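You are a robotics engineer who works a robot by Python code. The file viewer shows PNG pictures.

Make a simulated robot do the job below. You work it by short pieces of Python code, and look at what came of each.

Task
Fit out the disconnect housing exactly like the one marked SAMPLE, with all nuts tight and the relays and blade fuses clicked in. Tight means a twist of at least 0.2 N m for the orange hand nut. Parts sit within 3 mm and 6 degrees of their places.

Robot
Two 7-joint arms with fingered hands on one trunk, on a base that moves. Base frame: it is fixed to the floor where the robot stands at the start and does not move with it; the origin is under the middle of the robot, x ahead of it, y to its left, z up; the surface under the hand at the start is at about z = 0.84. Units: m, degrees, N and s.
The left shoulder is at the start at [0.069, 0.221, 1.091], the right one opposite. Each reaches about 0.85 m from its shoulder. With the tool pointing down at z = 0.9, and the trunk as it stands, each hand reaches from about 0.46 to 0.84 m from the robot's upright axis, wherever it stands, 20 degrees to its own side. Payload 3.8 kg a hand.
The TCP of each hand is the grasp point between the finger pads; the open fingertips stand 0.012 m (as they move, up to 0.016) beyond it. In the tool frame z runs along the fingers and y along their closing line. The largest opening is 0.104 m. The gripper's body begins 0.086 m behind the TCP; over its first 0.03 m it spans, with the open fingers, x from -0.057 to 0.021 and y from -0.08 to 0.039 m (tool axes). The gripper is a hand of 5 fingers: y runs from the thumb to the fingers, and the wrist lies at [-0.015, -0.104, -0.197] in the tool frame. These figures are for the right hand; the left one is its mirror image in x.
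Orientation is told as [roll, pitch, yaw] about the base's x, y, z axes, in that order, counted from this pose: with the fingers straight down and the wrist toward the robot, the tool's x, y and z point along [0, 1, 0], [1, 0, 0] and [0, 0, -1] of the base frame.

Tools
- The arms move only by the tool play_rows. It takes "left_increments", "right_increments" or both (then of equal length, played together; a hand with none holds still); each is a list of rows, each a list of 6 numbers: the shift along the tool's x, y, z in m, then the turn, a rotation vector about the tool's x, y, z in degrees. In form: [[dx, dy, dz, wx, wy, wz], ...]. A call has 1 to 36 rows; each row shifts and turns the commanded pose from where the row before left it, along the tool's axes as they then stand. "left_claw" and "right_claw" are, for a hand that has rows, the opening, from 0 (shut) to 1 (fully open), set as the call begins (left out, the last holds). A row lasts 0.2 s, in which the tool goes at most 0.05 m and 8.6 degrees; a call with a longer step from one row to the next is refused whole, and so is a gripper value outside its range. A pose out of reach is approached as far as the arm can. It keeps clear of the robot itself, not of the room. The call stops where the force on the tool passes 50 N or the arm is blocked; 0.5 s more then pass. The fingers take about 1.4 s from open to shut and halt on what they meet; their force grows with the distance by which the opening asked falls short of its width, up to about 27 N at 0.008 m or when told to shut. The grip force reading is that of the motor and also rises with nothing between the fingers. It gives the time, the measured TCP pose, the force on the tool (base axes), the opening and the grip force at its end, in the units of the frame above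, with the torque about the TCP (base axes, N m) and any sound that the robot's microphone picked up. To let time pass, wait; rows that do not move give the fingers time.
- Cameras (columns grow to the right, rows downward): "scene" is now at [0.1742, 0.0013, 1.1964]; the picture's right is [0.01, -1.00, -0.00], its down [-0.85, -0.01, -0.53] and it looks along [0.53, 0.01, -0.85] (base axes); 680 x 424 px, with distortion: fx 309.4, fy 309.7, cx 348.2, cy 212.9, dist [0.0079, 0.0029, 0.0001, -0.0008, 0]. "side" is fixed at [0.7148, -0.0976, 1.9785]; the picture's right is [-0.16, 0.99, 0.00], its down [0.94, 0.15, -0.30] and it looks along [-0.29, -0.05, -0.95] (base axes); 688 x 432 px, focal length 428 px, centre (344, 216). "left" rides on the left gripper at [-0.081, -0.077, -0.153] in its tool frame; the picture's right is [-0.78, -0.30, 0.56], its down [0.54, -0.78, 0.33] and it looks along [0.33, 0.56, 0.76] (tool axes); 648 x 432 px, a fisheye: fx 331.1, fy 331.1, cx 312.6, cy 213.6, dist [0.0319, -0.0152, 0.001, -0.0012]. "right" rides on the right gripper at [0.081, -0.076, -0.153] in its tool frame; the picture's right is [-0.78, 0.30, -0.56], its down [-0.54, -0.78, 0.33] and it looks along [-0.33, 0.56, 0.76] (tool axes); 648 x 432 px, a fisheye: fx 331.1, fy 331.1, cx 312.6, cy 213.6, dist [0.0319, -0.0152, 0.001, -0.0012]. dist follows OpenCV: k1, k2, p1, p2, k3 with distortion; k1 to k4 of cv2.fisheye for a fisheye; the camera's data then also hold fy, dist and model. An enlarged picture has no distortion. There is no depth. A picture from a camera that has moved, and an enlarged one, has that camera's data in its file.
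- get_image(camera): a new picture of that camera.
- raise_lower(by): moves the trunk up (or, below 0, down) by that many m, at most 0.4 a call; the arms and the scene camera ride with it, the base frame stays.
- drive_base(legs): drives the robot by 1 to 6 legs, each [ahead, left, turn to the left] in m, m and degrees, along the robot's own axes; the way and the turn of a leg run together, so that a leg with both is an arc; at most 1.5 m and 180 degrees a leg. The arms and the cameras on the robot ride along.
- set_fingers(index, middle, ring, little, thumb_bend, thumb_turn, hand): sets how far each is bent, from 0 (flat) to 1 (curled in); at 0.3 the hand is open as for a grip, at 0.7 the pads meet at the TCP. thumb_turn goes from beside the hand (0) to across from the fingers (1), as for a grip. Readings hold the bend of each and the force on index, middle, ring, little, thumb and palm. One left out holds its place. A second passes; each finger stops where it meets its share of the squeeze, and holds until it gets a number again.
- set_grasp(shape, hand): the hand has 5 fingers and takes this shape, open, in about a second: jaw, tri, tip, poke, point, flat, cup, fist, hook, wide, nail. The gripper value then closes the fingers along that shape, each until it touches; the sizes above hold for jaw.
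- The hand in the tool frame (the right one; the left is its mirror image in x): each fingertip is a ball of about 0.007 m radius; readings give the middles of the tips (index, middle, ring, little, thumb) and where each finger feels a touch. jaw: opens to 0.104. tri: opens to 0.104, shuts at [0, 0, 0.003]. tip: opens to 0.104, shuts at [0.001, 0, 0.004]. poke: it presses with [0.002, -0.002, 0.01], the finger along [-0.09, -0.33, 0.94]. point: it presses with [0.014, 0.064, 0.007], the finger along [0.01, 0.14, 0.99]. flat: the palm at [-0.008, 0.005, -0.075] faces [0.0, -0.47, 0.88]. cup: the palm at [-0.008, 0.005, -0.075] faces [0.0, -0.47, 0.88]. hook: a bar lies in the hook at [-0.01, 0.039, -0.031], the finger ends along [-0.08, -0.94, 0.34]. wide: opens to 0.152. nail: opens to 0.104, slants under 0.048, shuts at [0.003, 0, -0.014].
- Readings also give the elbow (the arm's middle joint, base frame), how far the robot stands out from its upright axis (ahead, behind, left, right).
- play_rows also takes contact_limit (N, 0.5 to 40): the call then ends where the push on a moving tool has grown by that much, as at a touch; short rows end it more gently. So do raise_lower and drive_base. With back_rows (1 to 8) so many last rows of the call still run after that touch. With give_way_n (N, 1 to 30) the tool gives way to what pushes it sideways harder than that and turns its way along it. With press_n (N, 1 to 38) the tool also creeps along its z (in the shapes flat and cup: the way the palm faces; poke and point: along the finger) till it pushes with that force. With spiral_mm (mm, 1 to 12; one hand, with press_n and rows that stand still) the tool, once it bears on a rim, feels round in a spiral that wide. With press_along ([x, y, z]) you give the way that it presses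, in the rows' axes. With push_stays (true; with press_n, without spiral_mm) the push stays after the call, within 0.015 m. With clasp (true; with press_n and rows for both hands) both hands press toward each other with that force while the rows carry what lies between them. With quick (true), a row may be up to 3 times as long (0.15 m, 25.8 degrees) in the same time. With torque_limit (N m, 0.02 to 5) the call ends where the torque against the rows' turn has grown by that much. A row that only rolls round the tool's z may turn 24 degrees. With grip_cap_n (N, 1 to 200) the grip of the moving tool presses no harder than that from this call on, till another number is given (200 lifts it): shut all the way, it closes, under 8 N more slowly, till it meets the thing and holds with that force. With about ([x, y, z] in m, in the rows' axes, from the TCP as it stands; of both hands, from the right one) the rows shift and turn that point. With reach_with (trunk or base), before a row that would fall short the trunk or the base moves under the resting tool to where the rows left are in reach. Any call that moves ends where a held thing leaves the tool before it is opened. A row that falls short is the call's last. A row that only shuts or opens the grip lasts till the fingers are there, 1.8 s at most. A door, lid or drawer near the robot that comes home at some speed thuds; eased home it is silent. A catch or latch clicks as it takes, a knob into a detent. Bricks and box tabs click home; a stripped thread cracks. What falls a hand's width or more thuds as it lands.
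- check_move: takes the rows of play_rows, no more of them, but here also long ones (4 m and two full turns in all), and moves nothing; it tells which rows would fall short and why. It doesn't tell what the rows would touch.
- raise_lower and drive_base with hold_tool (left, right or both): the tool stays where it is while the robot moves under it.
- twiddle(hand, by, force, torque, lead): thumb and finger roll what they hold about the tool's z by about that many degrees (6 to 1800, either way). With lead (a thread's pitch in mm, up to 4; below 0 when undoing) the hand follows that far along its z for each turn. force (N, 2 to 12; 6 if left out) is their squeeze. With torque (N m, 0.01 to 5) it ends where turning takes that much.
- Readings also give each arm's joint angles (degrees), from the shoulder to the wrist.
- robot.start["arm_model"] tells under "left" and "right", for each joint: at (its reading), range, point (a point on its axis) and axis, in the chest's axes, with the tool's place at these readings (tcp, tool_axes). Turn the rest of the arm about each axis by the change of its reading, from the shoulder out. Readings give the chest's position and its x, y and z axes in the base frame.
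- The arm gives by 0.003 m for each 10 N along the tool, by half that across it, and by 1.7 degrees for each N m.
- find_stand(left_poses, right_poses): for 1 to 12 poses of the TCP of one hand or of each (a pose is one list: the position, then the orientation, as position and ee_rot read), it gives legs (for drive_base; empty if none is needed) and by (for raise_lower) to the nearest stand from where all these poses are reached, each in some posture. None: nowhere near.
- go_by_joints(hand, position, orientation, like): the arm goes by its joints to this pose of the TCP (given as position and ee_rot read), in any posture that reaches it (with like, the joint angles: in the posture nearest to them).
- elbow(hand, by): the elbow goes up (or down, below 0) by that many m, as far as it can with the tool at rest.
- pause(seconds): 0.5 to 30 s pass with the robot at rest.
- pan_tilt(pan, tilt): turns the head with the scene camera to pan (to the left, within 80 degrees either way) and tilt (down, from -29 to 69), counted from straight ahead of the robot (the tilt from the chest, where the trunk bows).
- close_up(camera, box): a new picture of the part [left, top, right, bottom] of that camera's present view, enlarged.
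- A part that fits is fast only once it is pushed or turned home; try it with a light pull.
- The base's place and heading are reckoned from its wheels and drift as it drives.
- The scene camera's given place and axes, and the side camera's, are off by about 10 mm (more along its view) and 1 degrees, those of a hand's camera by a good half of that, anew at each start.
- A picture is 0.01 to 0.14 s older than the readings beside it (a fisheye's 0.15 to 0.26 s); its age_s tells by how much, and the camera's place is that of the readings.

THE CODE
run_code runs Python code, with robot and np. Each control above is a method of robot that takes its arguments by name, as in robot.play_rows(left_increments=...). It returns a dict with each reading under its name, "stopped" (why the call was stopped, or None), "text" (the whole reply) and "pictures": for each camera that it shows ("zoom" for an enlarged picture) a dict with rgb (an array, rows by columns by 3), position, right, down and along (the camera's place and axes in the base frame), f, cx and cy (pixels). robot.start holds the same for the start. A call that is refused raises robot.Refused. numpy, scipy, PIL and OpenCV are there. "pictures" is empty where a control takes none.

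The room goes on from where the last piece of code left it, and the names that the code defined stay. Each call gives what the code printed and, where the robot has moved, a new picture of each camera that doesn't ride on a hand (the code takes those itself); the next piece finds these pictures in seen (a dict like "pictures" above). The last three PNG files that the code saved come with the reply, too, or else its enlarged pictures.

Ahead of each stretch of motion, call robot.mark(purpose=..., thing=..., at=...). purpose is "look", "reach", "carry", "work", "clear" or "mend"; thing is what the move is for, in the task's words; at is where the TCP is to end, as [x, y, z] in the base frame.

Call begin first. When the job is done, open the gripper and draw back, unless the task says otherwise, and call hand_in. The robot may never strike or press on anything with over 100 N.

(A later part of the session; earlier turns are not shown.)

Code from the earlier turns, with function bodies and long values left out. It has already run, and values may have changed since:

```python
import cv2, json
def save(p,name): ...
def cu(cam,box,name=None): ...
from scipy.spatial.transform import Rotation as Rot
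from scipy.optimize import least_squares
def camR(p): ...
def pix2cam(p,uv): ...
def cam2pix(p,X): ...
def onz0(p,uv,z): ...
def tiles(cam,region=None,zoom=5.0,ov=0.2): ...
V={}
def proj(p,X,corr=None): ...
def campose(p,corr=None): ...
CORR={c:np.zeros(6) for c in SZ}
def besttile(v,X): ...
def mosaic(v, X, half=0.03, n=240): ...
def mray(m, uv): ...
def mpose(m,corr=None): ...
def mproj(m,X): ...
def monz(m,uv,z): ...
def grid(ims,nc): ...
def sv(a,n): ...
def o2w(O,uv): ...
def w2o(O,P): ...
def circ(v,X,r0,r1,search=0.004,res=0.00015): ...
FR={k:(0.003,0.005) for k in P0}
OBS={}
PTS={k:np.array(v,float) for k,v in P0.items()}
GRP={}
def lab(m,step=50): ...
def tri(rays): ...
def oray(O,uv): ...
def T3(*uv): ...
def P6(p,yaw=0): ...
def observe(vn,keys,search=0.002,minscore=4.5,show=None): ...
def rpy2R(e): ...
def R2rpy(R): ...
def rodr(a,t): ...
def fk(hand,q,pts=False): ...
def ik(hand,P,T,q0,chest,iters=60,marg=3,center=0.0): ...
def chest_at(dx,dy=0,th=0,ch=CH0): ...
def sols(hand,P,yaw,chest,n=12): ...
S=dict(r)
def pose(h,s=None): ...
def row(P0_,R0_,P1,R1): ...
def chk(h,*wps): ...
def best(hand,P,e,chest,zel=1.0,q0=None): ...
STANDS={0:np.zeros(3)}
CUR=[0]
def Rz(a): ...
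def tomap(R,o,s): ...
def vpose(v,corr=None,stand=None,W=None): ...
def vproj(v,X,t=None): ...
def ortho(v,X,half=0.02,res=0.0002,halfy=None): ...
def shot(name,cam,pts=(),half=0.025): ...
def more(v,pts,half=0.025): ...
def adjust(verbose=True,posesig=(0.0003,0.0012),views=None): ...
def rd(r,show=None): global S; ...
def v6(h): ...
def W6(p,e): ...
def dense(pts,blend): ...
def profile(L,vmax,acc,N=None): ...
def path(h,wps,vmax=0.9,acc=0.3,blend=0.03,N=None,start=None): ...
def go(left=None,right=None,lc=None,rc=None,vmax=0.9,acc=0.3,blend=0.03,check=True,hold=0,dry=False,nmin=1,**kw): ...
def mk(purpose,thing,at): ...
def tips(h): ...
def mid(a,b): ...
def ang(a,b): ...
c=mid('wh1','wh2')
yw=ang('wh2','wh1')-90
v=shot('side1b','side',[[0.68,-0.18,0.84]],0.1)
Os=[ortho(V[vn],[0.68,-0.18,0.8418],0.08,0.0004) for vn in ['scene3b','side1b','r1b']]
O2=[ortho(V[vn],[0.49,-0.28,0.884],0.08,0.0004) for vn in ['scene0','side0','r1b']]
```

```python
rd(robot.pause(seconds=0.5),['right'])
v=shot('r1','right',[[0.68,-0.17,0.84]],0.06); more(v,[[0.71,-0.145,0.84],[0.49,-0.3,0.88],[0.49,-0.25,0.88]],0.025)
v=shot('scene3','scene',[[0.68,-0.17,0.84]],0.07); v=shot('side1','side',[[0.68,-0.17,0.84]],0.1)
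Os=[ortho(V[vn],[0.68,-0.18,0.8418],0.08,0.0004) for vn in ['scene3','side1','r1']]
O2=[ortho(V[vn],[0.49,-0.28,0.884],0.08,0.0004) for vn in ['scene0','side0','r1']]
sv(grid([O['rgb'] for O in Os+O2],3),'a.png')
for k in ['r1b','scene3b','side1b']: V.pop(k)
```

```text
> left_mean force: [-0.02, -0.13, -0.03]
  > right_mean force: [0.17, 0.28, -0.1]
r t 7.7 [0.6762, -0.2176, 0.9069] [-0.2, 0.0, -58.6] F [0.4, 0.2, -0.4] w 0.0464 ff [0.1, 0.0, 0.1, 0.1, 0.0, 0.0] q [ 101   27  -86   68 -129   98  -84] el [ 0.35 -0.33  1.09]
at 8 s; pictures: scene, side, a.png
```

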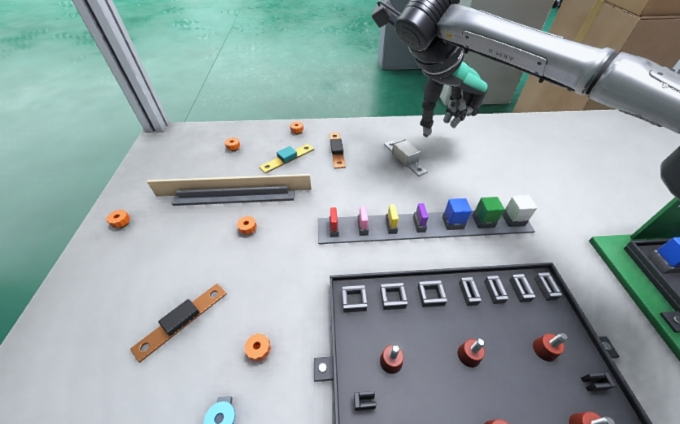

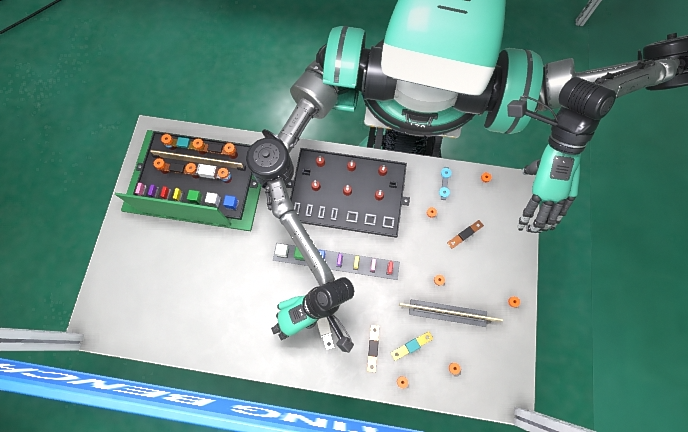

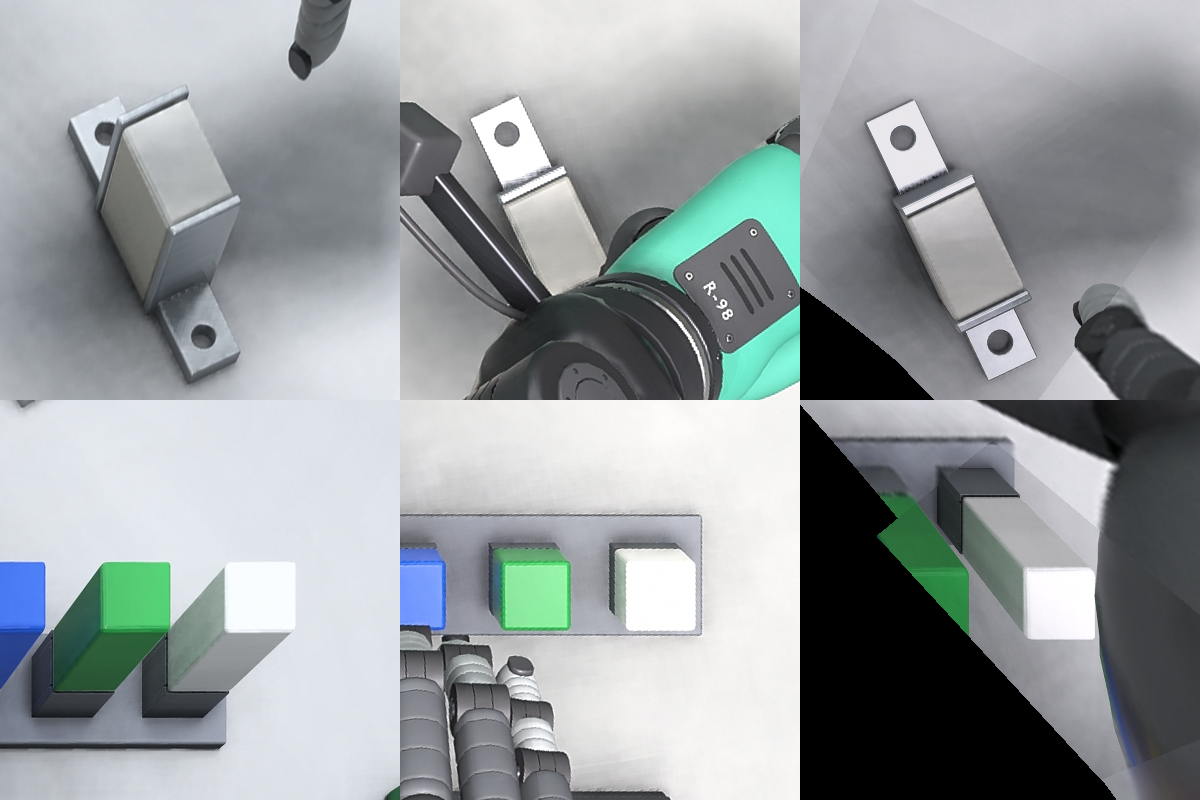

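```python
def newpt(k,X,g,fr): PTS[k]=np.array(X,float); GRP[k]=g; FR[k]=fr
newpt('wh3',o2w(Os[1],(106,133)),'link',(0.0047,0.0053)); newpt('wh4',o2w(Os[0],(203,336)),'link',(0.0047,0.0053))
ims=observe('r1',['wh3','wh4'],0.004)+observe('side1',['wh3'],0.002)+observe('scene3',['wh4','t1','cB1','nutC','sFL','sFR','cA1'],0.002)
sv(grid(ims,9),'a.png')
def rect(v,X,lx,ly,search=0.003,tol=0.001,res=0.00015,show=False):
    O=ortho(v,X,lx/2+search+tol+0.002,res,ly/2+search+tol+0.002)
    if O['ok'].mean()<0.8: return None
    I=cv2.GaussianBlur(O['rgb'].astype(np.float32),(0,0),1.2)
    gx=np.minimum(np.linalg.norm(cv2.Sobel(I,cv2.CV_32F,1,0,ksize=3)/8,axis=2),15); gy=np.minimum(np.linalg.norm(cv2.Sobel(I,cv2.CV_32F,0,1,ksize=3)/8,axis=2),15)
    cu_,cv_=O['nw']/2,O['nh']/2; a,b=ly/2/res,lx/2/res; sc_=[]
    def pair(pr,c0,h,s):
        bst=(-1,)
        for c in np.arange(c0-s,c0+s,0.25):
            hs=np.arange(h-tol/res/2,h+tol/res/2+.01,0.25); p1=np.interp(c-hs,np.arange(len(pr)),pr); p2=np.interp(c+hs,np.arange(len(pr)),pr); q=np.sqrt(p1*p2); k=q.argmax()
            if q[k]>bst[0]: bst=(q[k],c,hs[k])
        return bst
    u,w=cu_,cv_
    for it in range(2):
        s1,u,a1=pair(gx[int(w-b*0.7):int(w+b*0.7)].mean(0),cu_,a,search/res)
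        s2,w,b1=pair(gy[:,int(u-a*0.7):int(u+a*0.7)].mean(1),cv_,b,search/res)
    P=o2w(O,(u,w)); d=(P-O['o'])@O['R']; im=O['rgb'].copy()
    cv2.rectangle(im,(int((u-a1)*16),int((w-b1)*16)),(int((u+a1)*16),int((w+b1)*16)),(0,255,0),1,cv2.LINE_AA,4)
    k=110/max(im.shape[:2]); sm=cv2.resize(im,None,fx=k,fy=k,interpolation=cv2.INTER_AREA)
    return dict(P=P,size=(2*b1*res,2*a1*res),ray=d/np.linalg.norm(d),score=min(s1,s2)+2,im=sm[:110,:110],big=im,sig=0.0002)
def observe(vn,keys,search=0.002,minscore=4.5,show=None):
    ims=[]
    for k in keys:
        c=rect(V[vn],PTS[k],*FR[k][1:],search=search) if FR[k][0]=='r' else circ(V[vn],PTS[k],*FR[k],search=search)
        if c is None: continue
        ok=c['score']>minscore
        if ok: OBS[(vn,k)]=c
        else: OBS.pop((vn,k),None)
        im=np.zeros((110,110,3),np.uint8); im[:c['im'].shape[0],:c['im'].shape[1]]=c['im']
        cv2.putText(im,k+(' %.1f'%c['score']),(2,12),0,0.42,(255,0,255) if ok else (255,0,0),1); cv2.putText(im,'%.1f %.1f'%tuple(1000*(c['P']-PTS[k])[:2]),(2,104),0,0.42,(255,255,0),1); ims.append(im)
    if show and ims: sv(grid(ims,9),show)
    return ims
off=PTS['sFL']-np.array([0.2923,-0.0735,0.8908]); print(off)
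SOCK=['kA','kB','kC','k1','k2','k3','k4']
for k,y in zip(SOCK,[-.0384,-.0884,-.1384,-.1879,-.2229,-.2579,-.2929]):
    newpt(k,np.array([0.3669,y,0.862])+off,'sock',('r',0.029,0.029) if k[1] in 'ABC' else ('r',0.033,0.015))
RACK=['red','pink','yellow','purple','blue','green','white']
for k,y in zip(RACK,[-.0184,-.0634,-.1084,-.1534,-.2079,-.2579,-.3079]):
    rel=k in RACK[4:]; newpt(k,np.array([0.4913,y,0.8845 if rel else 0.877])+off,'rel' if rel else 'fus',('r',0.028,0.028) if rel else ('r',0.03,0.01))
ims=[]
for vn in ['scene0','right0','side0','scene1']: ims+=observe(vn,SOCK,0.002); ims+=[np.zeros((110,110,3),np.uint8)]*(-len(ims)%7)
sv(grid(ims,7),'b.png')
print([(k,np.round(np.array(o['size'])*1000,1)) for k,o in OBS.items() if 'size' in o])
adjust()
print(PTS['wh3'],PTS['wh4'],np.linalg.norm(PTS['wh3']-PTS['wh4']))
```

```text
[-0.0003  0.0043 -0.0008]
[(('scene0', 'kA'), array([28.4, 28.6])), (('scene0', 'kB'), array([28.6, 28.7])), (('scene0', 'kC'), array([28.8, 28.7])), (('scene0', 'k1'), array([32.7, 14.8])), (('scene0', 'k2'), array([32.7, 14.9])), (('scene0', 'k3'), array([32.7, 15.1])), (('scene0', 'k4'), array([32.7, 15. ])), (('right0', 'kA'), array([28.4, 28.8])), (('right0', 'kB'), array([28.6, 28.8])), (('right0', 'kC'), array([28.6, 28.7])), (('right0', 'k1'), array([32.7, 14.9])), (('right0', 'k2'), array([32.7, 14.8])), (('right0', 'k3'), array([32.5, 14.7])), (('right0', 'k4'), array([32.5, 14.7])), (('side0', 'kA'), array([28.6, 28.8])), (('side0', 'kB'), array([28.6, 28.8])), (('side0', 'kC'), array([28.6, 28.7])), (('side0', 'k4'), array([32.7, 14.6])), (('scene1', 'kB'), array([28.6, 28.5])), (('scene1', 'kC'), array([28.8, 28.5])), (('scene1', 'k1'), array([32.7, 14.6])), (('scene1', 'k2'), array([32.7, 14.7])), (('scene1', 'k3'), array([32.7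, 15. ])), (('scene1', 'k4'), array([32.7, 14.7]))]
scene [-1.8 -6.3 -6.8] [ 0.03 -0.55 -0.31] +- [0.4 1.4 1.2]
side [-0.4 -2.8 -1.5] [-0.08 -0.1   0.09] +- [1.3 1.2 1.8]
left [-2.2  6.   0.2] [ 0.45 -0.37  0.4 ] +- [1.3 1.1 1.2]
right [-5.7 -5.2  0.6] [ 0.04  0.31 -0.47] +- [1.2 1.  1.3]
{'link': 0.8419, 'nut': 0.8562, 'scr': 0.8456, 'sock': 0.8611, 'stud': 0.8901, 'w': 0.8502} stands {}
rms mm 0.071 worst [(('scene3', 't1'), 0.29), (('scene3', 'cB1'), 0.19), (('scene3', 'cA1'), 0.18), (('scene1', 'k4'), 0.18)] sig [0.9 0.5 1.9]
view resid {'left0': (0.03, 0.02), 'r1': (0.07, 0.01), 'right0': (0.04, 0.02), 'scene0': (0.17, 0.02), 'scene1': (0.08, 0.03), 'scene2': (0.13, 0.03), 'scene3': (0.19, 0.08), 'side0': (0.01, 0.01), 'side1': (0.01, 0.01)}
[ 0.7061 -0.1408  0.8419] [ 0.6247 -0.1797  0.8419] 0.0902631270108863
at 8 s; pictures: a.png, b.png
```

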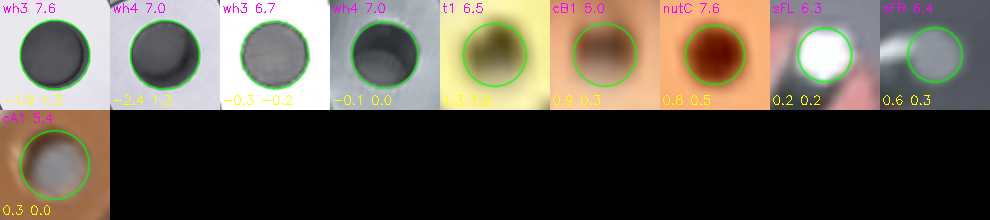

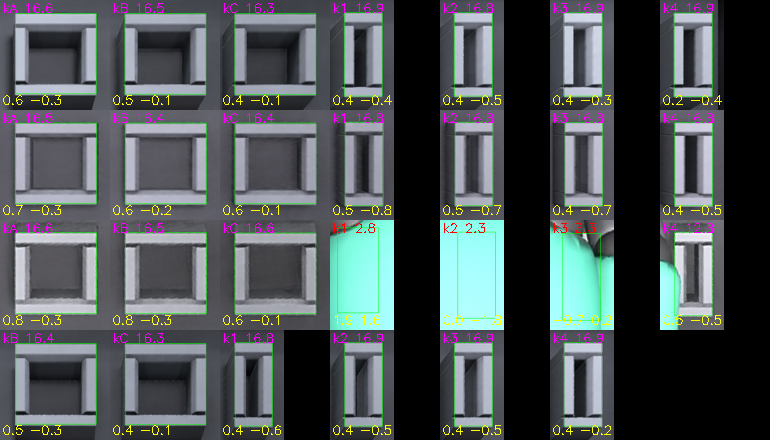

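```python
for k in ['t1','cB1','nutC','sFL','sFR','cA1']: OBS.pop(('scene3',k))
more(V['scene3'],['t1','cB1','nutC','sFL','sFR','cA1'],0.012); observe('scene3',['t1','cB1','nutC','sFL','sFR','cA1'])
adjust()
c=mid('wh3','wh4'); yw=ang('wh4','wh3')-90; ZT=c[2]-0.003; print(c,yw,ZT)
mk('reach','white fuse',[c[0],c[1],ZT+0.019])
go(right=[W6([c[0],c[1],0.897],yw),W6([c[0],c[1],ZT+0.019],yw)],vmax=0.4,acc=0.15,blend=0.012,hold=1)
v=shot('r2','right',['wh3','wh4',c+[0,0,0.02]],0.03)
ims=observe('r2',['wh3','wh4'],0.003,show='a.png'); save(v['full'],'b.png'); save(v['tiles'][-1],'c.png')
```

```text
scene [-1.9 -6.2 -7.1] [ 0.06 -0.57 -0.33] +- [0.4 1.4 1.2]
side [-0.1 -3.  -1. ] [-0.1  -0.1   0.07] +- [1.3 1.2 1.8]
left [-2.3  6.2 -0. ] [ 0.45 -0.37  0.39] +- [1.3 1.1 1.2]
right [-6.  -5.2  0.2] [ 0.05  0.3  -0.47] +- [1.2 1.  1.3]
{'link': 0.8425, 'nut': 0.8568, 'scr': 0.8462, 'sock': 0.8616, 'stud': 0.8906, 'w': 0.8507} stands {}
rms mm 0.060 worst [(('scene1', 'k4'), 0.18), (('side0', 'cA1'), 0.13), (('right0', 'sNM'), 0.12), (('right0', 'sNR'), 0.12)] sig [0.9 0.5 1.9]
view resid {'left0': (0.03, 0.02), 'r1': (0.13, 0.03), 'right0': (0.09, 0.04), 'scene0': (0.13, 0.01), 'scene1': (0.1, 0.02), 'scene2': (0.05, 0.01), 'scene3': (0.09, 0.01), 'side0': (0.01, 0.01), 'side1': (0.01, 0.01)}
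[ 0.6658 -0.1596  0.8425] -64.39059110985741 0.8394884091082129
  > right joints allow a turn about the tool's z of: [30.0, -90.0]
r t 9.6 [0.6665, -0.159, 0.8578] [0.1, -0.1, -64.3] F [0.3, 0.3, -0.5] w 0.0464 ff [0.0, 0.0, 0.1, 0.0, 0.0, 0.0] q [  97   18  -88   63 -130  100  -73] el [ 0.35 -0.29  1.07]
at 10 s; pictures: scene, side, a.png, b.png, c.png
```

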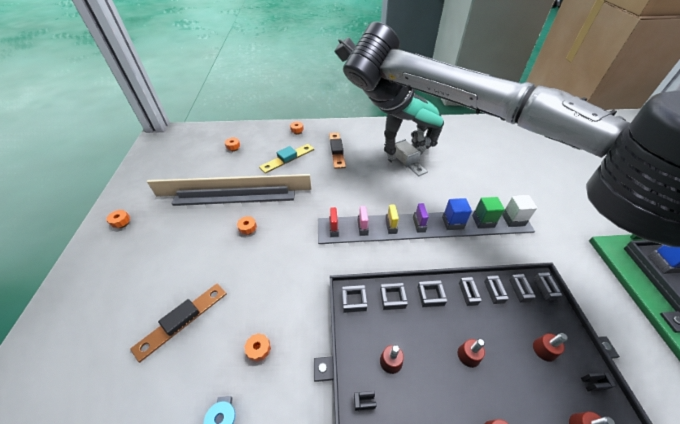

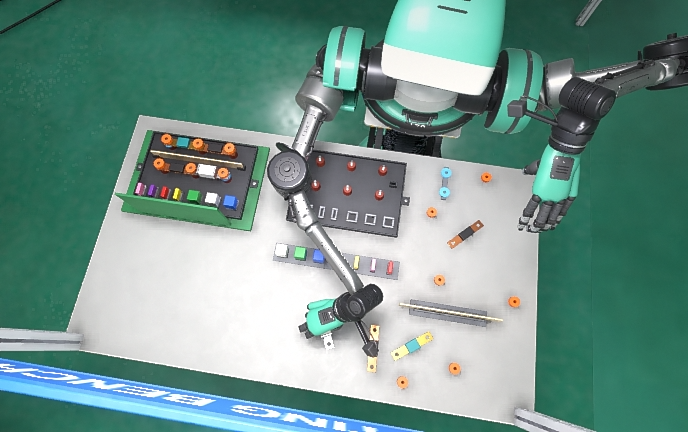

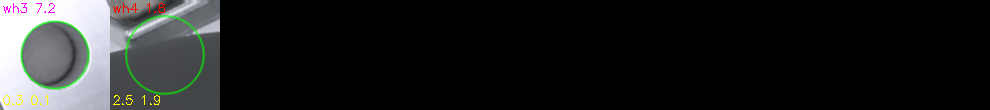

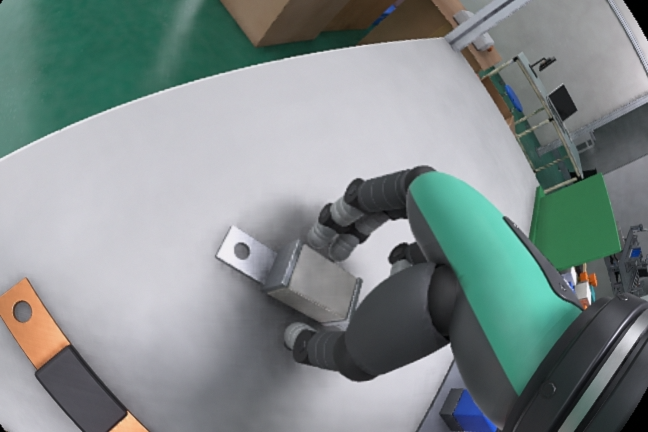

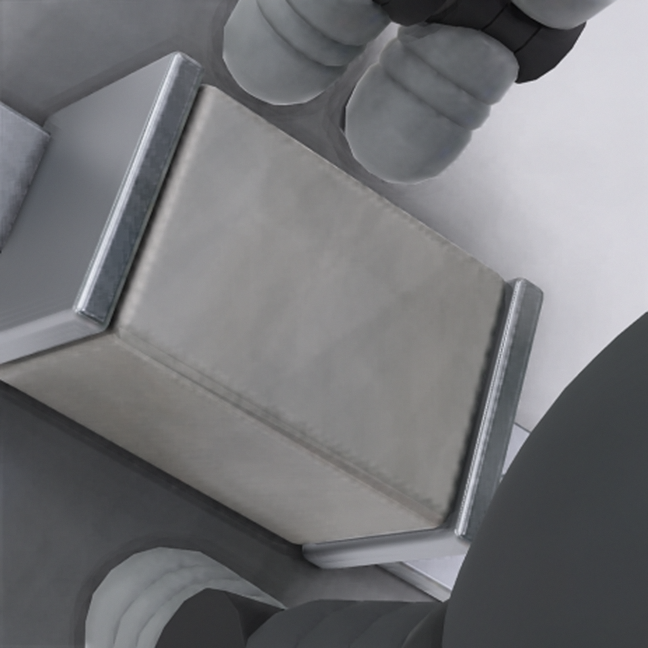

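```python
more(V['r2'],['cB1','cB2'],0.015); observe('r2',['cB2'],0.003)
def grip(h,cap=15,val=0.0,n=1):
    r=robot.play_rows(**{h+'_increments':[[0.]*6]*n,h+'_claw':val},grip_cap_n=cap); rd(r,[h]); print(tips(h)[[0,1,4]].tolist(),S[h+'_gripper_force']); return r
grip('right',15)
v=shot('r3','right',['wh3',c+[0,0,0.02]],0.03); c3=circ(v,PTS['wh3'],0.0047,0.0053,0.005); print(c3['P']-PTS['wh3'])
save(v['full'],'a.png')
```

```text
> left_mean force: [0.02, -0.01, -0.16]
  > right_mean force: [0.06, -0.3, 0.09]
  > right_touch: [[0.0087, 0.014, 0.0044], [-0.0091, 0.0143, 0.0042], -, -, [0.0006, -0.0142, 0.0023]]
  > right joints allow a turn about the tool's z of: [30.0, -90.0]
r t 11.3 [0.6665, -0.1591, 0.8577] [0.1, -0.1, -64.3] F [0.0, -0.4, -0.5] w 0.0239 ff [7.2, 7.1, 0.1, 0.1, 13.9, 0.1] q [  97   18  -88   63 -130  100  -73] el [ 0.35 -0.29  1.07]
[[0.0087, 0.019, 0.0049], [-0.0085, 0.0184, 0.0037], [0.0004, -0.0194, 0.0027]] 14.8
[-0.0002 -0.0004  0.    ]
at 11 s; pictures: scene, side, a.png
```

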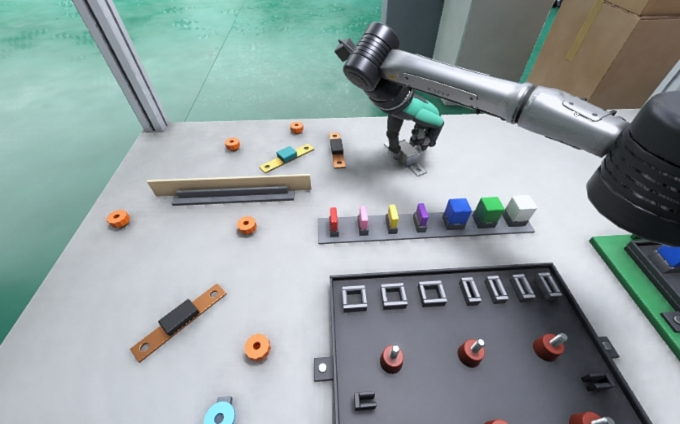

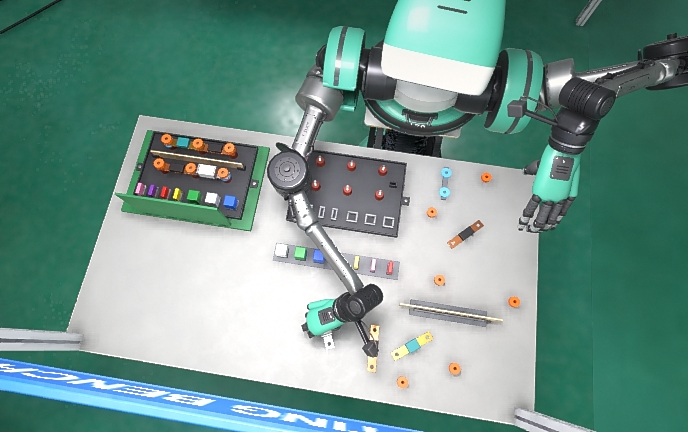

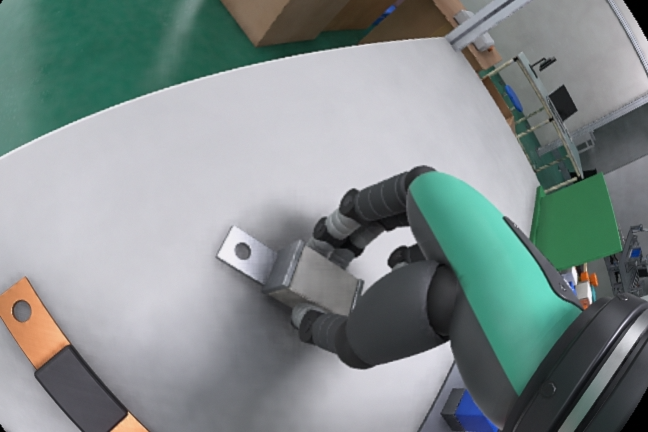

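```python
def toolmap(h,s=None,stand=None):
    P,R=pose(h,s); R,P=tomap(R,P,STANDS[CUR[0] if stand is None else stand]); return P,R
v=shot('scene4','scene',['wh4','cB1','t1','sFL','sFR','nutC'],0.012)
c4=circ(v,PTS['wh4'],0.0047,0.0053,0.003); cb=circ(v,PTS['cB1'],0.0047,0.0053,0.003); print(c4['P']-PTS['wh4'],cb['P']-PTS['cB1'])
P,R=toolmap('right'); HELD={'right':[(c3['P']-P)@R,(c4['P']-(cb['P']-PTS['cB1'])-P)@R]}; print(HELD)
mk('carry','white fuse',[0.50,-0.30,1.05])
p=v6('right')
go(right=[W6(p[:3]+[0,0,0.07],p[3:]),W6([0.50,-0.30,1.05],0)],blend=0.05)
m1=mosaic(V['side0'],[0.05,0.06,0.7],0.13,500); m2=mosaic(V['left0'],[0.05,0.06,0.7],0.13,500)
sv(grid([m1['rgb'],m2['rgb']],2),'a.png')
for b in [(-0.025,-0.04,-25),(-0.02,-0.02,-25),(-0.02,-0.03,-30)]:
    for z in (0.85,0.93): print(b,best('left',[.699,-.03,z],-87.2,chest_at(*b)))
```

```text
[-0.001   0.0015  0.    ] [ 0.0001 -0.0001  0.    ]
{'right': [array([0.0438, 0.0005, 0.0153]), array([-0.0462, -0.0018,  0.0151])]}
  > right_touch: [[0.009, 0.0143, 0.004], [-0.0086, 0.0141, 0.0036], -, -, [0.0004, -0.0135, 0.0032]]
  > right joints allow a turn about the tool's z of: [140.0, -20.0]
r t 14.3 [0.5018, -0.3012, 1.0512] [0.5, -0.1, -0.3] F [-0.2, -0.8, -2.4] w 0.0235 ff [6.9, 7.0, 0.0, 0.0, 13.9, 0.1] q [ 110   77  -70  117 -100   85 -141] el [ 0.16 -0.5   1.11]
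(-0.025, -0.04, -25) (array([ 73.9044,  38.5093, -36.9414,  52.7217,  83.7173, -83.4594, -60.9078]), np.float64(31.540642231923087), array([0.4042, 0.1907, 0.9999]))
(-0.025, -0.04, -25) (array([ 82.5126,  39.0478, -38.1028,  53.0153,  84.5001, -90.0716, -56.2697]), np.float64(24.928403804226008), array([0.4139, 0.1882, 1.0344]))
(-0.02, -0.02, -25) (array([ 74.4184,  37.671 , -39.223 ,  54.0613,  84.2562, -81.8753, -58.5346]), np.float64(33.12469600068793), array([0.4103, 0.2055, 0.9999]))
(-0.02, -0.02, -25) (array([ 81.5995,  36.7956, -36.2714,  54.3471,  81.9527, -90.0263, -54.1306]), np.float64(24.97371981426413), array([0.4196, 0.1981, 1.0291]))
(-0.02, -0.03, -30) (array([ 69.0852,  49.1198, -38.4327,  61.9609,  90.0092, -80.2023, -56.6678]), np.float64(34.79770106681595), array([0.4154, 0.2166, 0.9999]))
(-0.02, -0.03, -30) (array([ 75.8269,  47.3272, -33.1544,  62.2121,  85.8204, -90.0348, -52.0665]), np.float64(24.96524327409665), array([0.4254, 0.205 , 1.0215]))
at 14 s; pictures: scene, side, a.png
```

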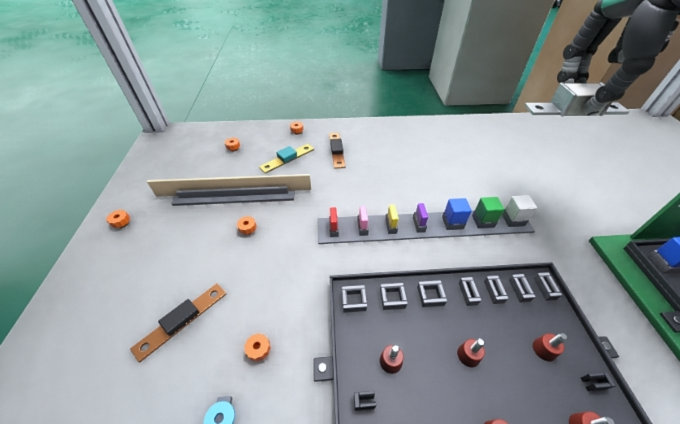

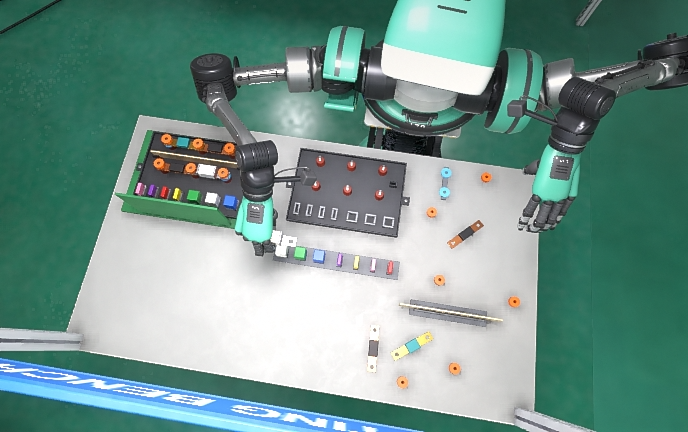

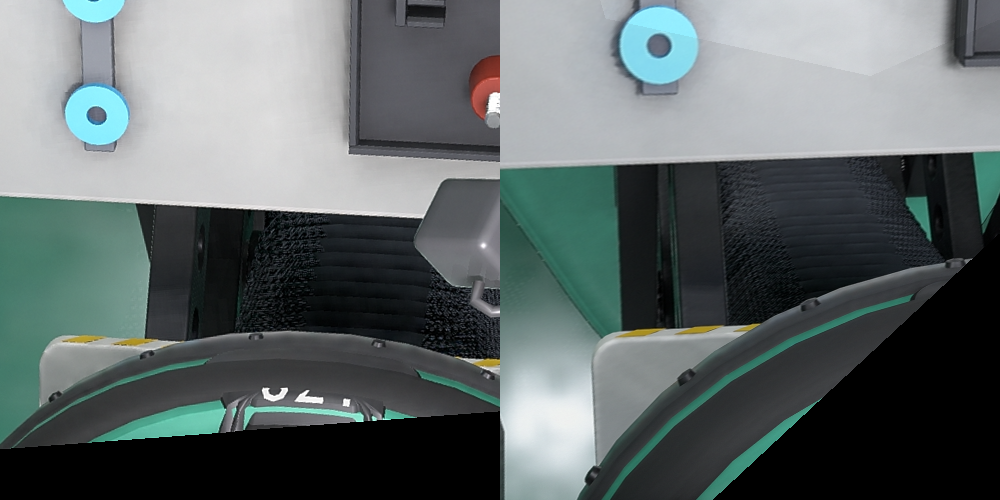

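```python
def mr(m,uv): R,o=mpose(m); return (o,R@mray(m,uv))
print(tri([mr(m1,(48,342)),mr(m2,(99,338))]))
print(tri([mr(m1,(146,355)),mr(m2,(186,376))]), tri([mr(m1,(146,355)),mr(m2,(311,304))]), tri([mr(m1,(256,336)),mr(m2,(311,304))]), tri([mr(m1,(256,336)),mr(m2,(455,262))]))
print(monz(m1,(250,208),0.8395),monz(m2,(250,160),0.8395))
print(S['stands out'])
```

```text
(array([0.0721, 0.1379, 0.8484]), [np.float64(0.26), np.float64(0.26)])
(array([0.0265, 0.1008, 0.7846]), [np.float64(4.72), np.float64(4.72)]) (array([0.1355, 0.0712, 0.9671]), [np.float64(0.11), np.float64(0.11)]) (array([0.0635, 0.0443, 0.8102]), [np.float64(2.76), np.float64(2.76)]) (array([0.1454, 0.0251, 0.9625]), [np.float64(0.04), np.float64(0.04)])
[0.1439 0.0428 0.8395] [0.1425 0.0757 0.8395]
[0.558, 0.316, 0.537, 0.57]
at 14 s; pictures: none, as the robot has not moved
```

```python
def leg_to(x,y,th):
    # target in the map frame
    s=STANDS[CUR[0]]; b=np.array(S['robot x, y, heading'],float); p=Rz(s[2])[:2,:2]@b[:2]+s[:2]; h0=np.radians(b[2])+s[2]
    dth=np.radians(th)-h0; d=Rz(-(h0+dth/2))[:2,:2]@(np.array([x,y])-p)/np.sinc(dth/2/np.pi)
    return [round(float(d[0]),4),round(float(d[1]),4),round(float(np.degrees(dth)),2)]
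def drive(x,y,th):
    l=leg_to(x,y,th); print('leg',l); r=rd(robot.drive_base(legs=[l])); n=max(STANDS)+1; STANDS[n]=STANDS[CUR[0]].copy(); CUR[0]=n
    print(S['t'],S['robot x, y, heading']); return r
def torep(w):
    # map pose (xyz+rpy) -> reported frame
    s=STANDS[CUR[0]]; w=np.array(w,float); p=Rz(-s[2])@(w[:3]-[s[0],s[1],0]); return np.r_[p,w[3],w[4],w[5]-np.degrees(s[2])]
def M6(p,e): return torep(W6(p,e))
def locate(vn,keys,search=0.012,show=None):
    # coarse fit of this stand's offset from one view, then a fine pass
    v=V[vn]; more(v,keys,0.022); got={}
    for k in keys:
        c=rect(v,PTS[k],*FR[k][1:],search=search) if FR[k][0]=='r' else circ(v,PTS[k],*FR[k],search=search,res=0.00025)
        if c is not None and c['score']>5: got[k]=c
    def f(s):
        R,o=vpose(v,stand=s); out=[]
        for k,c in got.items():
            d=R@c['ray']; out+=list((o+d*(PTS[k][2]-o[2])/d[2]-PTS[k])[:2])
        return np.array(out)/0.0005
    s=least_squares(f,STANDS[v['stand']],loss='cauchy',x_scale=0.001); s=least_squares(f,s.x,loss='cauchy',x_scale=0.001)
    STANDS[v['stand']]=s.x; print('stand',v['stand'],(s.x[:2]*1000).round(1),round(np.degrees(s.x[2]),2),'n',len(got),'res mm',(np.abs(s.fun)*0.5).round(1))
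    return observe(vn,keys,0.002,show=show)
c=mid('cB1','cB2')
mk('reach','copper link',[c[0],c[1],0.852])
drive(-0.035,-0.015,-25)
rd(robot.set_grasp(shape='tri',hand='left'),['left'])
shot('scene5','scene'); locate('scene5',['cB1','cB2','t1','t2','nutF','nutE','sFL','sFM','sFR','kA','kC','k4','scR'],show='a.png')
```

```text
leg [-0.0298, -0.0197, -25.0]
  > right_touch: [[0.0086, 0.0137, 0.0041], [-0.0092, 0.0134, 0.0041], -, -, [0.0004, -0.0138, 0.0027]]
16.6 [-0.0348, -0.0115, -24.6]
  > right_touch: [[0.0092, 0.0141, 0.0043], [-0.008, 0.0136, 0.0039], -, -, [0.0003, -0.0148, 0.0027]]
l t 17.5 [0.3967, 0.0194, 1.1841] [0.0, 0.0, -24.8] F [-0.7, 0.9, -0.2] w 0.1022 ff [0.0, 0.0, 0.1, 0.0, 0.0, 0.1] q [ 17 121  46 122 117 -84  50] el [0.23 0.37 1.26]
stand 1 [-0.  -0.2] -0.19 n 13 res mm [0.  0.  0.1 0.  0.1 0.  0.  0.  0.2 0.  0.1 0.1 0.1 0.  0.  0.  0.  0.1 0.  0.  0.1 0.  0.1 0.1 0.1 0. ]
at 18 s; pictures: scene, side, a.png
```

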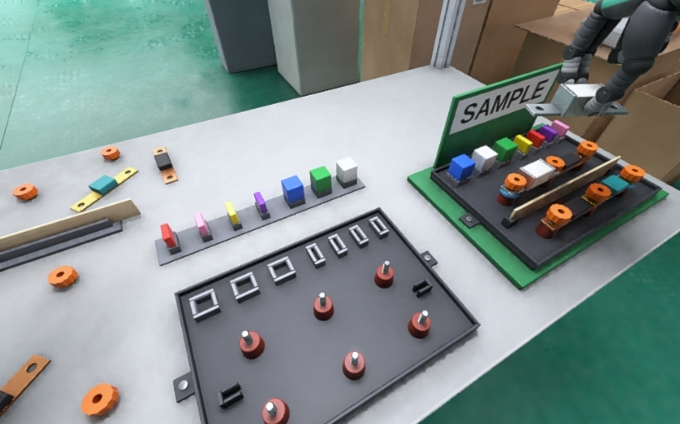

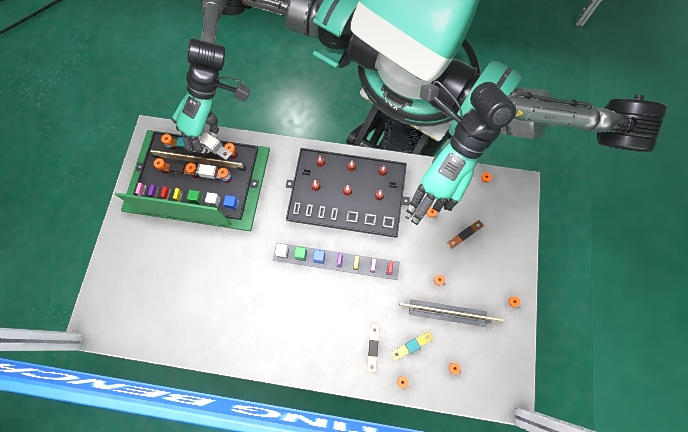

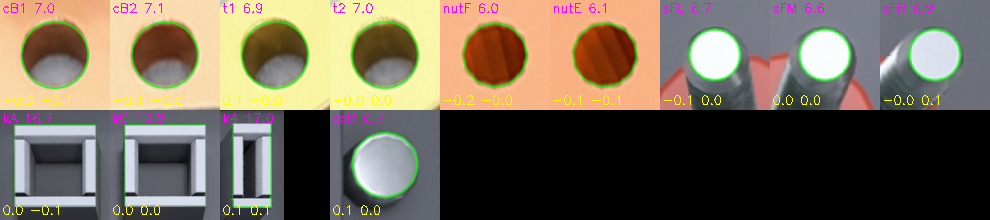

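```python
cu('scene',[490,130,650,250],'a.png')
c=mid('cB1','cB2'); yw=ang('cB1','cB2')-90
def chest(): return (np.array(S['chest position'],float),np.array(S['chest axes'],float).T)
w=M6([c[0],c[1],0.94],yw); q,m,el=best('left',w[:3],w[5],chest(),zel=1.05); print(q,m,el)
mk('reach','copper link',[c[0],c[1],0.852])
rd(robot.go_by_joints(hand='left',position=w[:3].tolist(),orientation=w[3:].tolist(),like=q.tolist()),['left'])
v=shot('l1','left',['cB1','cB2','t1','t2','nutF','red','pink','wh3'],0.02)
observe('l1',['cB1','cB2','t1','t2','nutF'],0.005,show='b.png'); save(v['full'],'c.png')
```

```text
[ 87.8684  35.5268 -42.5696  47.1541  85.256  -88.8965 -56.3795] 26.103514954020937 [0.4115 0.1944 1.0498]
  > right_touch: [[0.0094, 0.0144, 0.0039], [-0.009, 0.0145, 0.0036], -, -, [-0.0002, -0.0142, 0.0036]]
l t 20.8 [0.6985, -0.0259, 0.9407] [-0.1, 0.0, -86.7] F [0.2, -0.5, 0.4] w 0.1022 ff [0.0, 0.1, 0.1, 0.0, 0.0, 0.0] q [ 88  35 -42  47  85 -89 -56] el [0.41 0.19 1.05]
at 21 s; pictures: scene, side, a.png, b.png, c.png
```

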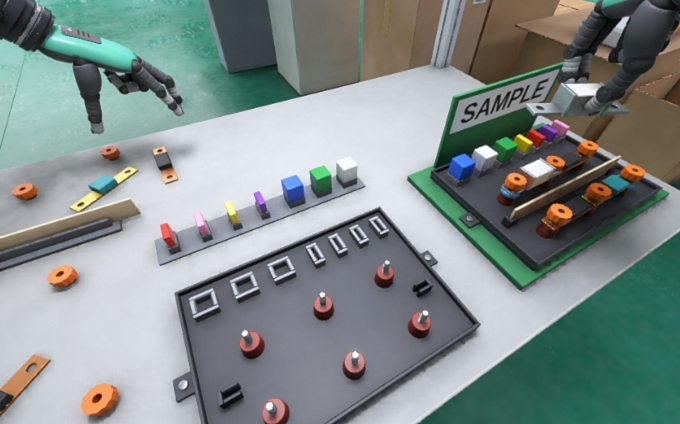

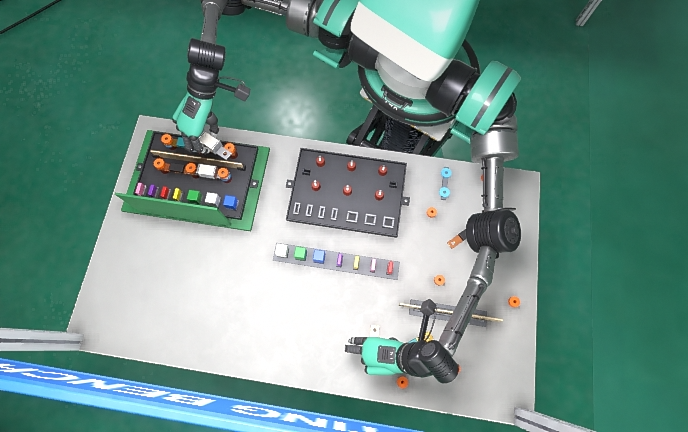

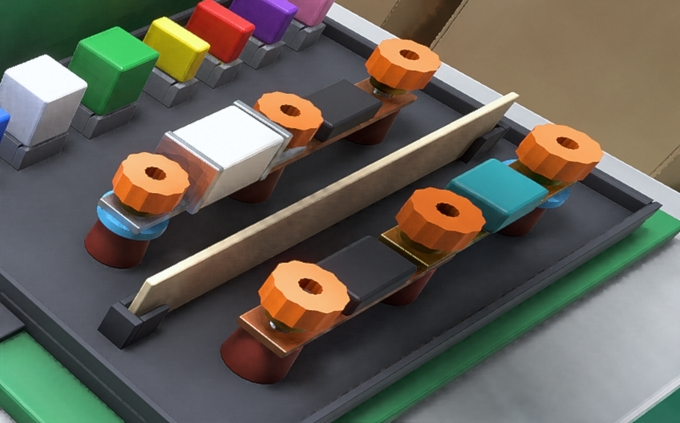

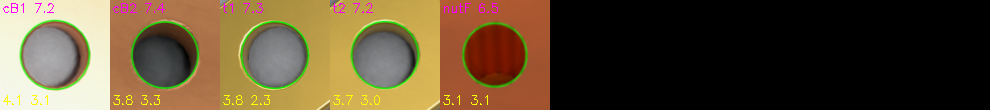

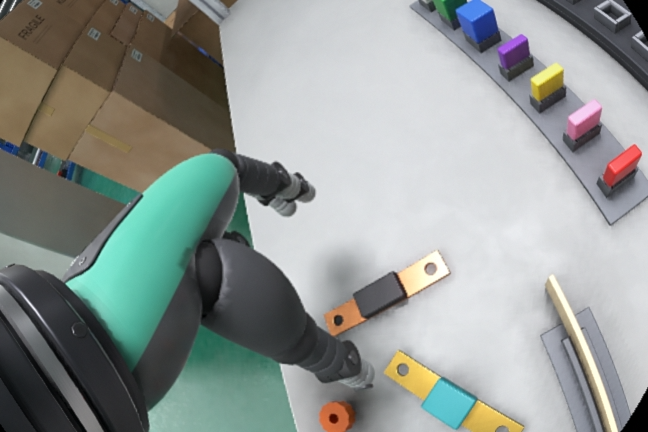

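```python
print(w, V['l1']['full']['age_s'])
more(V['l1'],['kA','kB','kC'],0.025); observe('l1',['kA','kB','kC'],0.007,show='a.png')
bak=(dict((k,v.copy()) for k,v in CORR.items()),dict((k,v.copy()) for k,v in PTS.items()))
adjust()
print(mid('cB1','cB2'),PTS['sFL'])
```

```text
[  0.6985  -0.0251   0.94     0.       0.     -86.8048] 0.199
scene [-2.4 -8.  -7.5] [ 0.03 -0.46 -0.2 ] +- [0.4 1.3 1.2]
side [-1.8 -2.  -3.8] [-0.07 -0.04  0.25] +- [1.1 1.2 1.7]
left [-3.5  3.1 -0.3] [ 0.51 -0.28  0.57] +- [1.2 1.  1.2]
right [-4.7 -7.  -0.4] [ 0.    0.3  -0.32] +- [1.  0.9 1.3]
{'link': 0.8432, 'nut': 0.8575, 'scr': 0.847, 'sock': 0.8624, 'stud': 0.8915, 'w': 0.8515} stands {1: (np.float64(-0.9), np.float64(-0.1), np.float64(-0.3))}
rms mm 0.072 worst [(('l1', 't1'), 0.21), (('l1', 'kC'), 0.2), (('scene1', 'k4'), 0.17), (('left0', 'nutD'), 0.16)] sig [0.7 0.5 1.8]
view resid {'l1': (0.76, 0.03), 'left0': (0.81, 0.03), 'r1': (0.36, 0.09), 'r2': (0.49, 0.06), 'right0': (0.67, 0.14), 'scene0': (0.26, 0.03), 'scene1': (0.42, 0.03), 'scene2': (0.15, 0.02), 'scene3': (0.12, 0.03), 'scene5': (0.73, 0.09), 'side0': (0.02, 0.01), 'side1': (0.01, 0.01)}
[ 0.7002 -0.0291  0.8431] [ 0.293  -0.0684  0.8914]
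at 21 s; pictures: a.png
```

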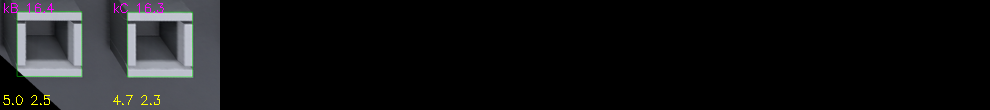

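```python
PS=(0.0008,0.0012)
adjust(posesig=PS)
def fitview(vn,keys=None,sig=(0.002,0.0015)):
    v=V[vn]; ob=[(k[1],o) for k,o in OBS.items() if k[0]==vn and (keys is None or k[1] in keys)]
    def f(W):
        R,o=vpose(v,W=W); r=[W/([sig[0]]*3+[sig[1]]*3)]
        for k,c in ob:
            d=(PTS[k]-o)@R; r.append((d-c['ray']*(d@c['ray']))/c.get('sig',0.00012))
        return np.concatenate(r)
    s=least_squares(f,np.zeros(6),loss='soft_l1',f_scale=2.5,x_scale=0.001); v['W']=s.x
    return np.abs(s.fun[6:]).max()*0.12 if ob else 0
def truetool(vn):
    v=V[vn]; h=v['cam']; P,R=toolmap(h,v['S'],v['stand']); R1,o1=vpose(v); R0_,o0=vpose(v,W=np.zeros(6)); D=R1@R0_.T
    return o1+D@(P-o0),D@R
ERR={'left':np.zeros(3),'right':np.zeros(3)}
def fix(vn,keys,search=0.004,show=None,quiet=False):
    v=V[vn]; h=v['cam']; more(v,keys,0.02); v['W']=np.zeros(6)
    observe(vn,keys,search); fitview(vn); ims=observe(vn,keys,0.0012,show=show); worst=fitview(vn)
    P,R=truetool(vn); P0_,R0_=toolmap(h,v['S'],v['stand']); ERR[h]=P-P0_
    print(vn,'n',sum(k[0]==vn for k in OBS),'worst %.2f'%worst,'true-read mm',(ERR[h]*1000).round(1),'rot',np.degrees(Rot.from_matrix(R@R0_.T).as_rotvec()).round(2))
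    return ims
def A6(h,p,e): return M6(np.asarray(p,float)-ERR[h],e)
fix('l1',['cB1','cB2','t1','t2','nutF'])
c=mid('cB1','cB2'); yw=ang('cB1','cB2')-90; ZT=c[2]-0.003
go(left=[A6('left',[c[0],c[1],ZT+0.035],yw)],lc=0.36,vmax=0.5,acc=0.15,nmin=5,hold=1)
print(tips('left'))
v=shot('l2','left'); fix('l2',['cB1','cB2','t1','t2','nutF'],show='a.png'); save(v['full'],'b.png')
```

```text
scene [-2.3 -6.8 -6.6] [ 0.04 -0.5  -0.25] +- [0.8 1.9 1.8]
side [-1.2 -2.  -2.2] [-0.09 -0.07  0.18] +- [1.5 1.5 2.6]
left [-2.4  3.7  0.3] [ 0.46 -0.31  0.54] +- [1.8 1.4 1.9]
right [-5.7 -6.2  0.4] [ 0.    0.33 -0.41] +- [1.6 1.3 1.9]
{'link': 0.8419, 'nut': 0.8562, 'scr': 0.8457, 'sock': 0.8611, 'stud': 0.8901, 'w': 0.8502} stands {1: (np.float64(-1.2), np.float64(-0.6), np.float64(-0.26))}
rms mm 0.063 worst [(('scene1', 'k4'), 0.15), (('l1', 'kC'), 0.14), (('side0', 'cA1'), 0.14), (('scene0', 'k4'), 0.14)] sig [1.1 0.9 2.6]
view resid {'l1': (1.13, 0.07), 'left0': (1.37, 0.06), 'r1': (0.8, 0.03), 'r2': (0.85, 0.02), 'right0': (0.81, 0.05), 'scene0': (0.41, 0.02), 'scene1': (0.42, 0.01), 'scene2': (0.27, 0.01), 'scene3': (0.19, 0.02), 'scene5': (1.07, 0.05), 'side0': (0.08, 0.01), 'side1': (0.05, 0.01)}
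l1 n 7 worst 0.10 true-read mm [-0.9 -0.6  0.4] rot [ 0.08 -0.04 -0.03]
  > right_touch: [[0.0091, 0.014, 0.0043], [-0.0089, 0.0141, 0.0042], -, -, [0.0002, -0.0138, 0.0034]]
  > left joints allow a turn about the tool's z of: [10.0, -170.0]
l t 22.5 [0.7018, -0.023, 0.873] [-0.2, -0.1, -87.1] F [0.0, 0.0, -0.2] w 0.0372 ff [0.0, 0.0, 0.0, 0.1, 0.0, 0.0] q [ 81  35 -42  46  85 -84 -61] el [0.41 0.19 1.02]
[[-0.009   0.0266  0.0035]
 [ 0.0091  0.026   0.0041]
 [ 0.0252 -0.0072 -0.0554]
 [ 0.0367 -0.0081 -0.0607]
 [-0.0008 -0.0261  0.003 ]]
l2 n 2 worst 0.25 true-read mm [-0.3  1.2  0.4] rot [-0.06  0.06  0.18]
at 22 s; pictures: scene, side, a.png, b.png
```

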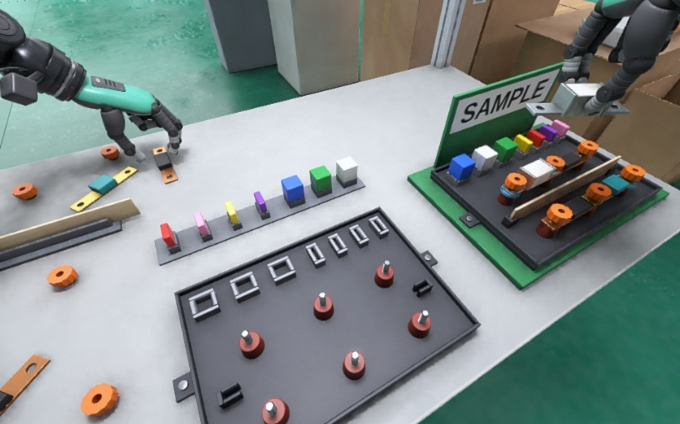

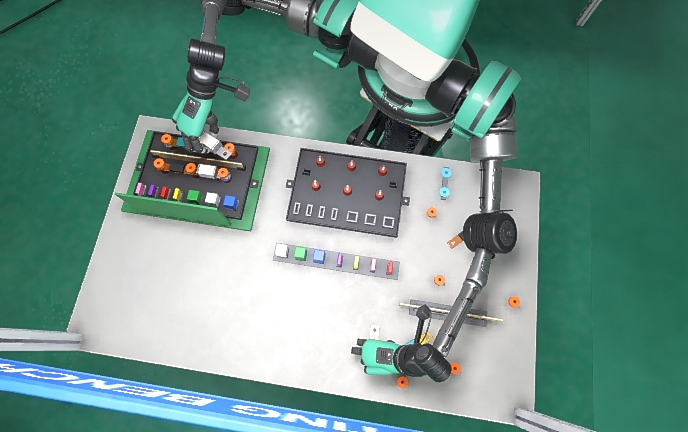

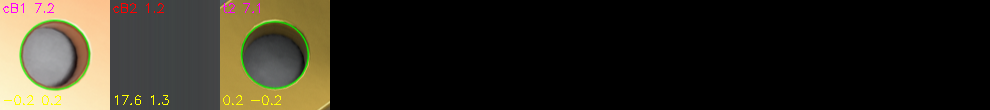

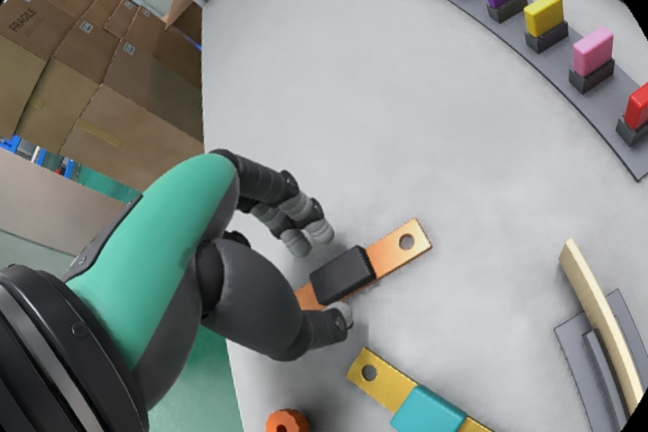

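```python
w=A6('left',[c[0],c[1],ZT+0.007],yw); print(w)
w1=w.copy(); w1[2]+=0.016
r=go(left=[w1,w],vmax=0.12,acc=0.1,blend=0.004,contact_limit=3)
v=shot('l3','left'); fix('l3',['cB1','t2'],show='a.png'); save(v['full'],'b.png')
P,R=truetool('l3'); print(P,R2rpy(R),(P+tips('left')@R.T)[[0,1,4]],ZT)
```

```text
[  0.7014  -0.026    0.8454   0.       0.     -86.8534]
STOPPED: stopped in row 6 (left hand): the force on the tool changed by as much as was asked; the commanded pose now lies on the row's line, as far along as the tool got
  > left_touch: [[-0.0133, 0.0255, 0.012], -, -, -, [-0.0033, -0.0299, 0.0119]]
  > right_touch: [[0.0094, 0.0142, 0.0038], [-0.0088, 0.0132, 0.0039], -, -, [0.0004, -0.0144, 0.0029]]
  > left joints allow a turn about the tool's z of: [10.0, -170.0]
  > stopped in row 6 (left hand): the force on the tool changed by as much as was asked; the commanded pose now lies on the row's line, as far along as the tool got
l t 24.2 [0.7021, -0.0269, 0.8534] [0.5, 0.1, -86.6] F [0.0, -0.6, 1.0] w 0.0372 ff [0.5, 0.0, 0.0, 0.0, 0.6, 0.0] q [ 79  35 -41  47  84 -82 -61] el [0.4  0.2  1.01]
l3 n 2 worst 0.04 true-read mm [ 0.4  1.3 -0.5] rot [-0.    0.01  0.03]
[ 0.7012 -0.0295  0.8529] [  0.4941   0.099  -86.8346] [[ 0.6937 -0.0565  0.8493]
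 [ 0.7118 -0.0549  0.8488]
 [ 0.6998 -0.0022  0.8502]] 0.8388540587606131
at 24 s; pictures: scene, side, a.png, b.png
```

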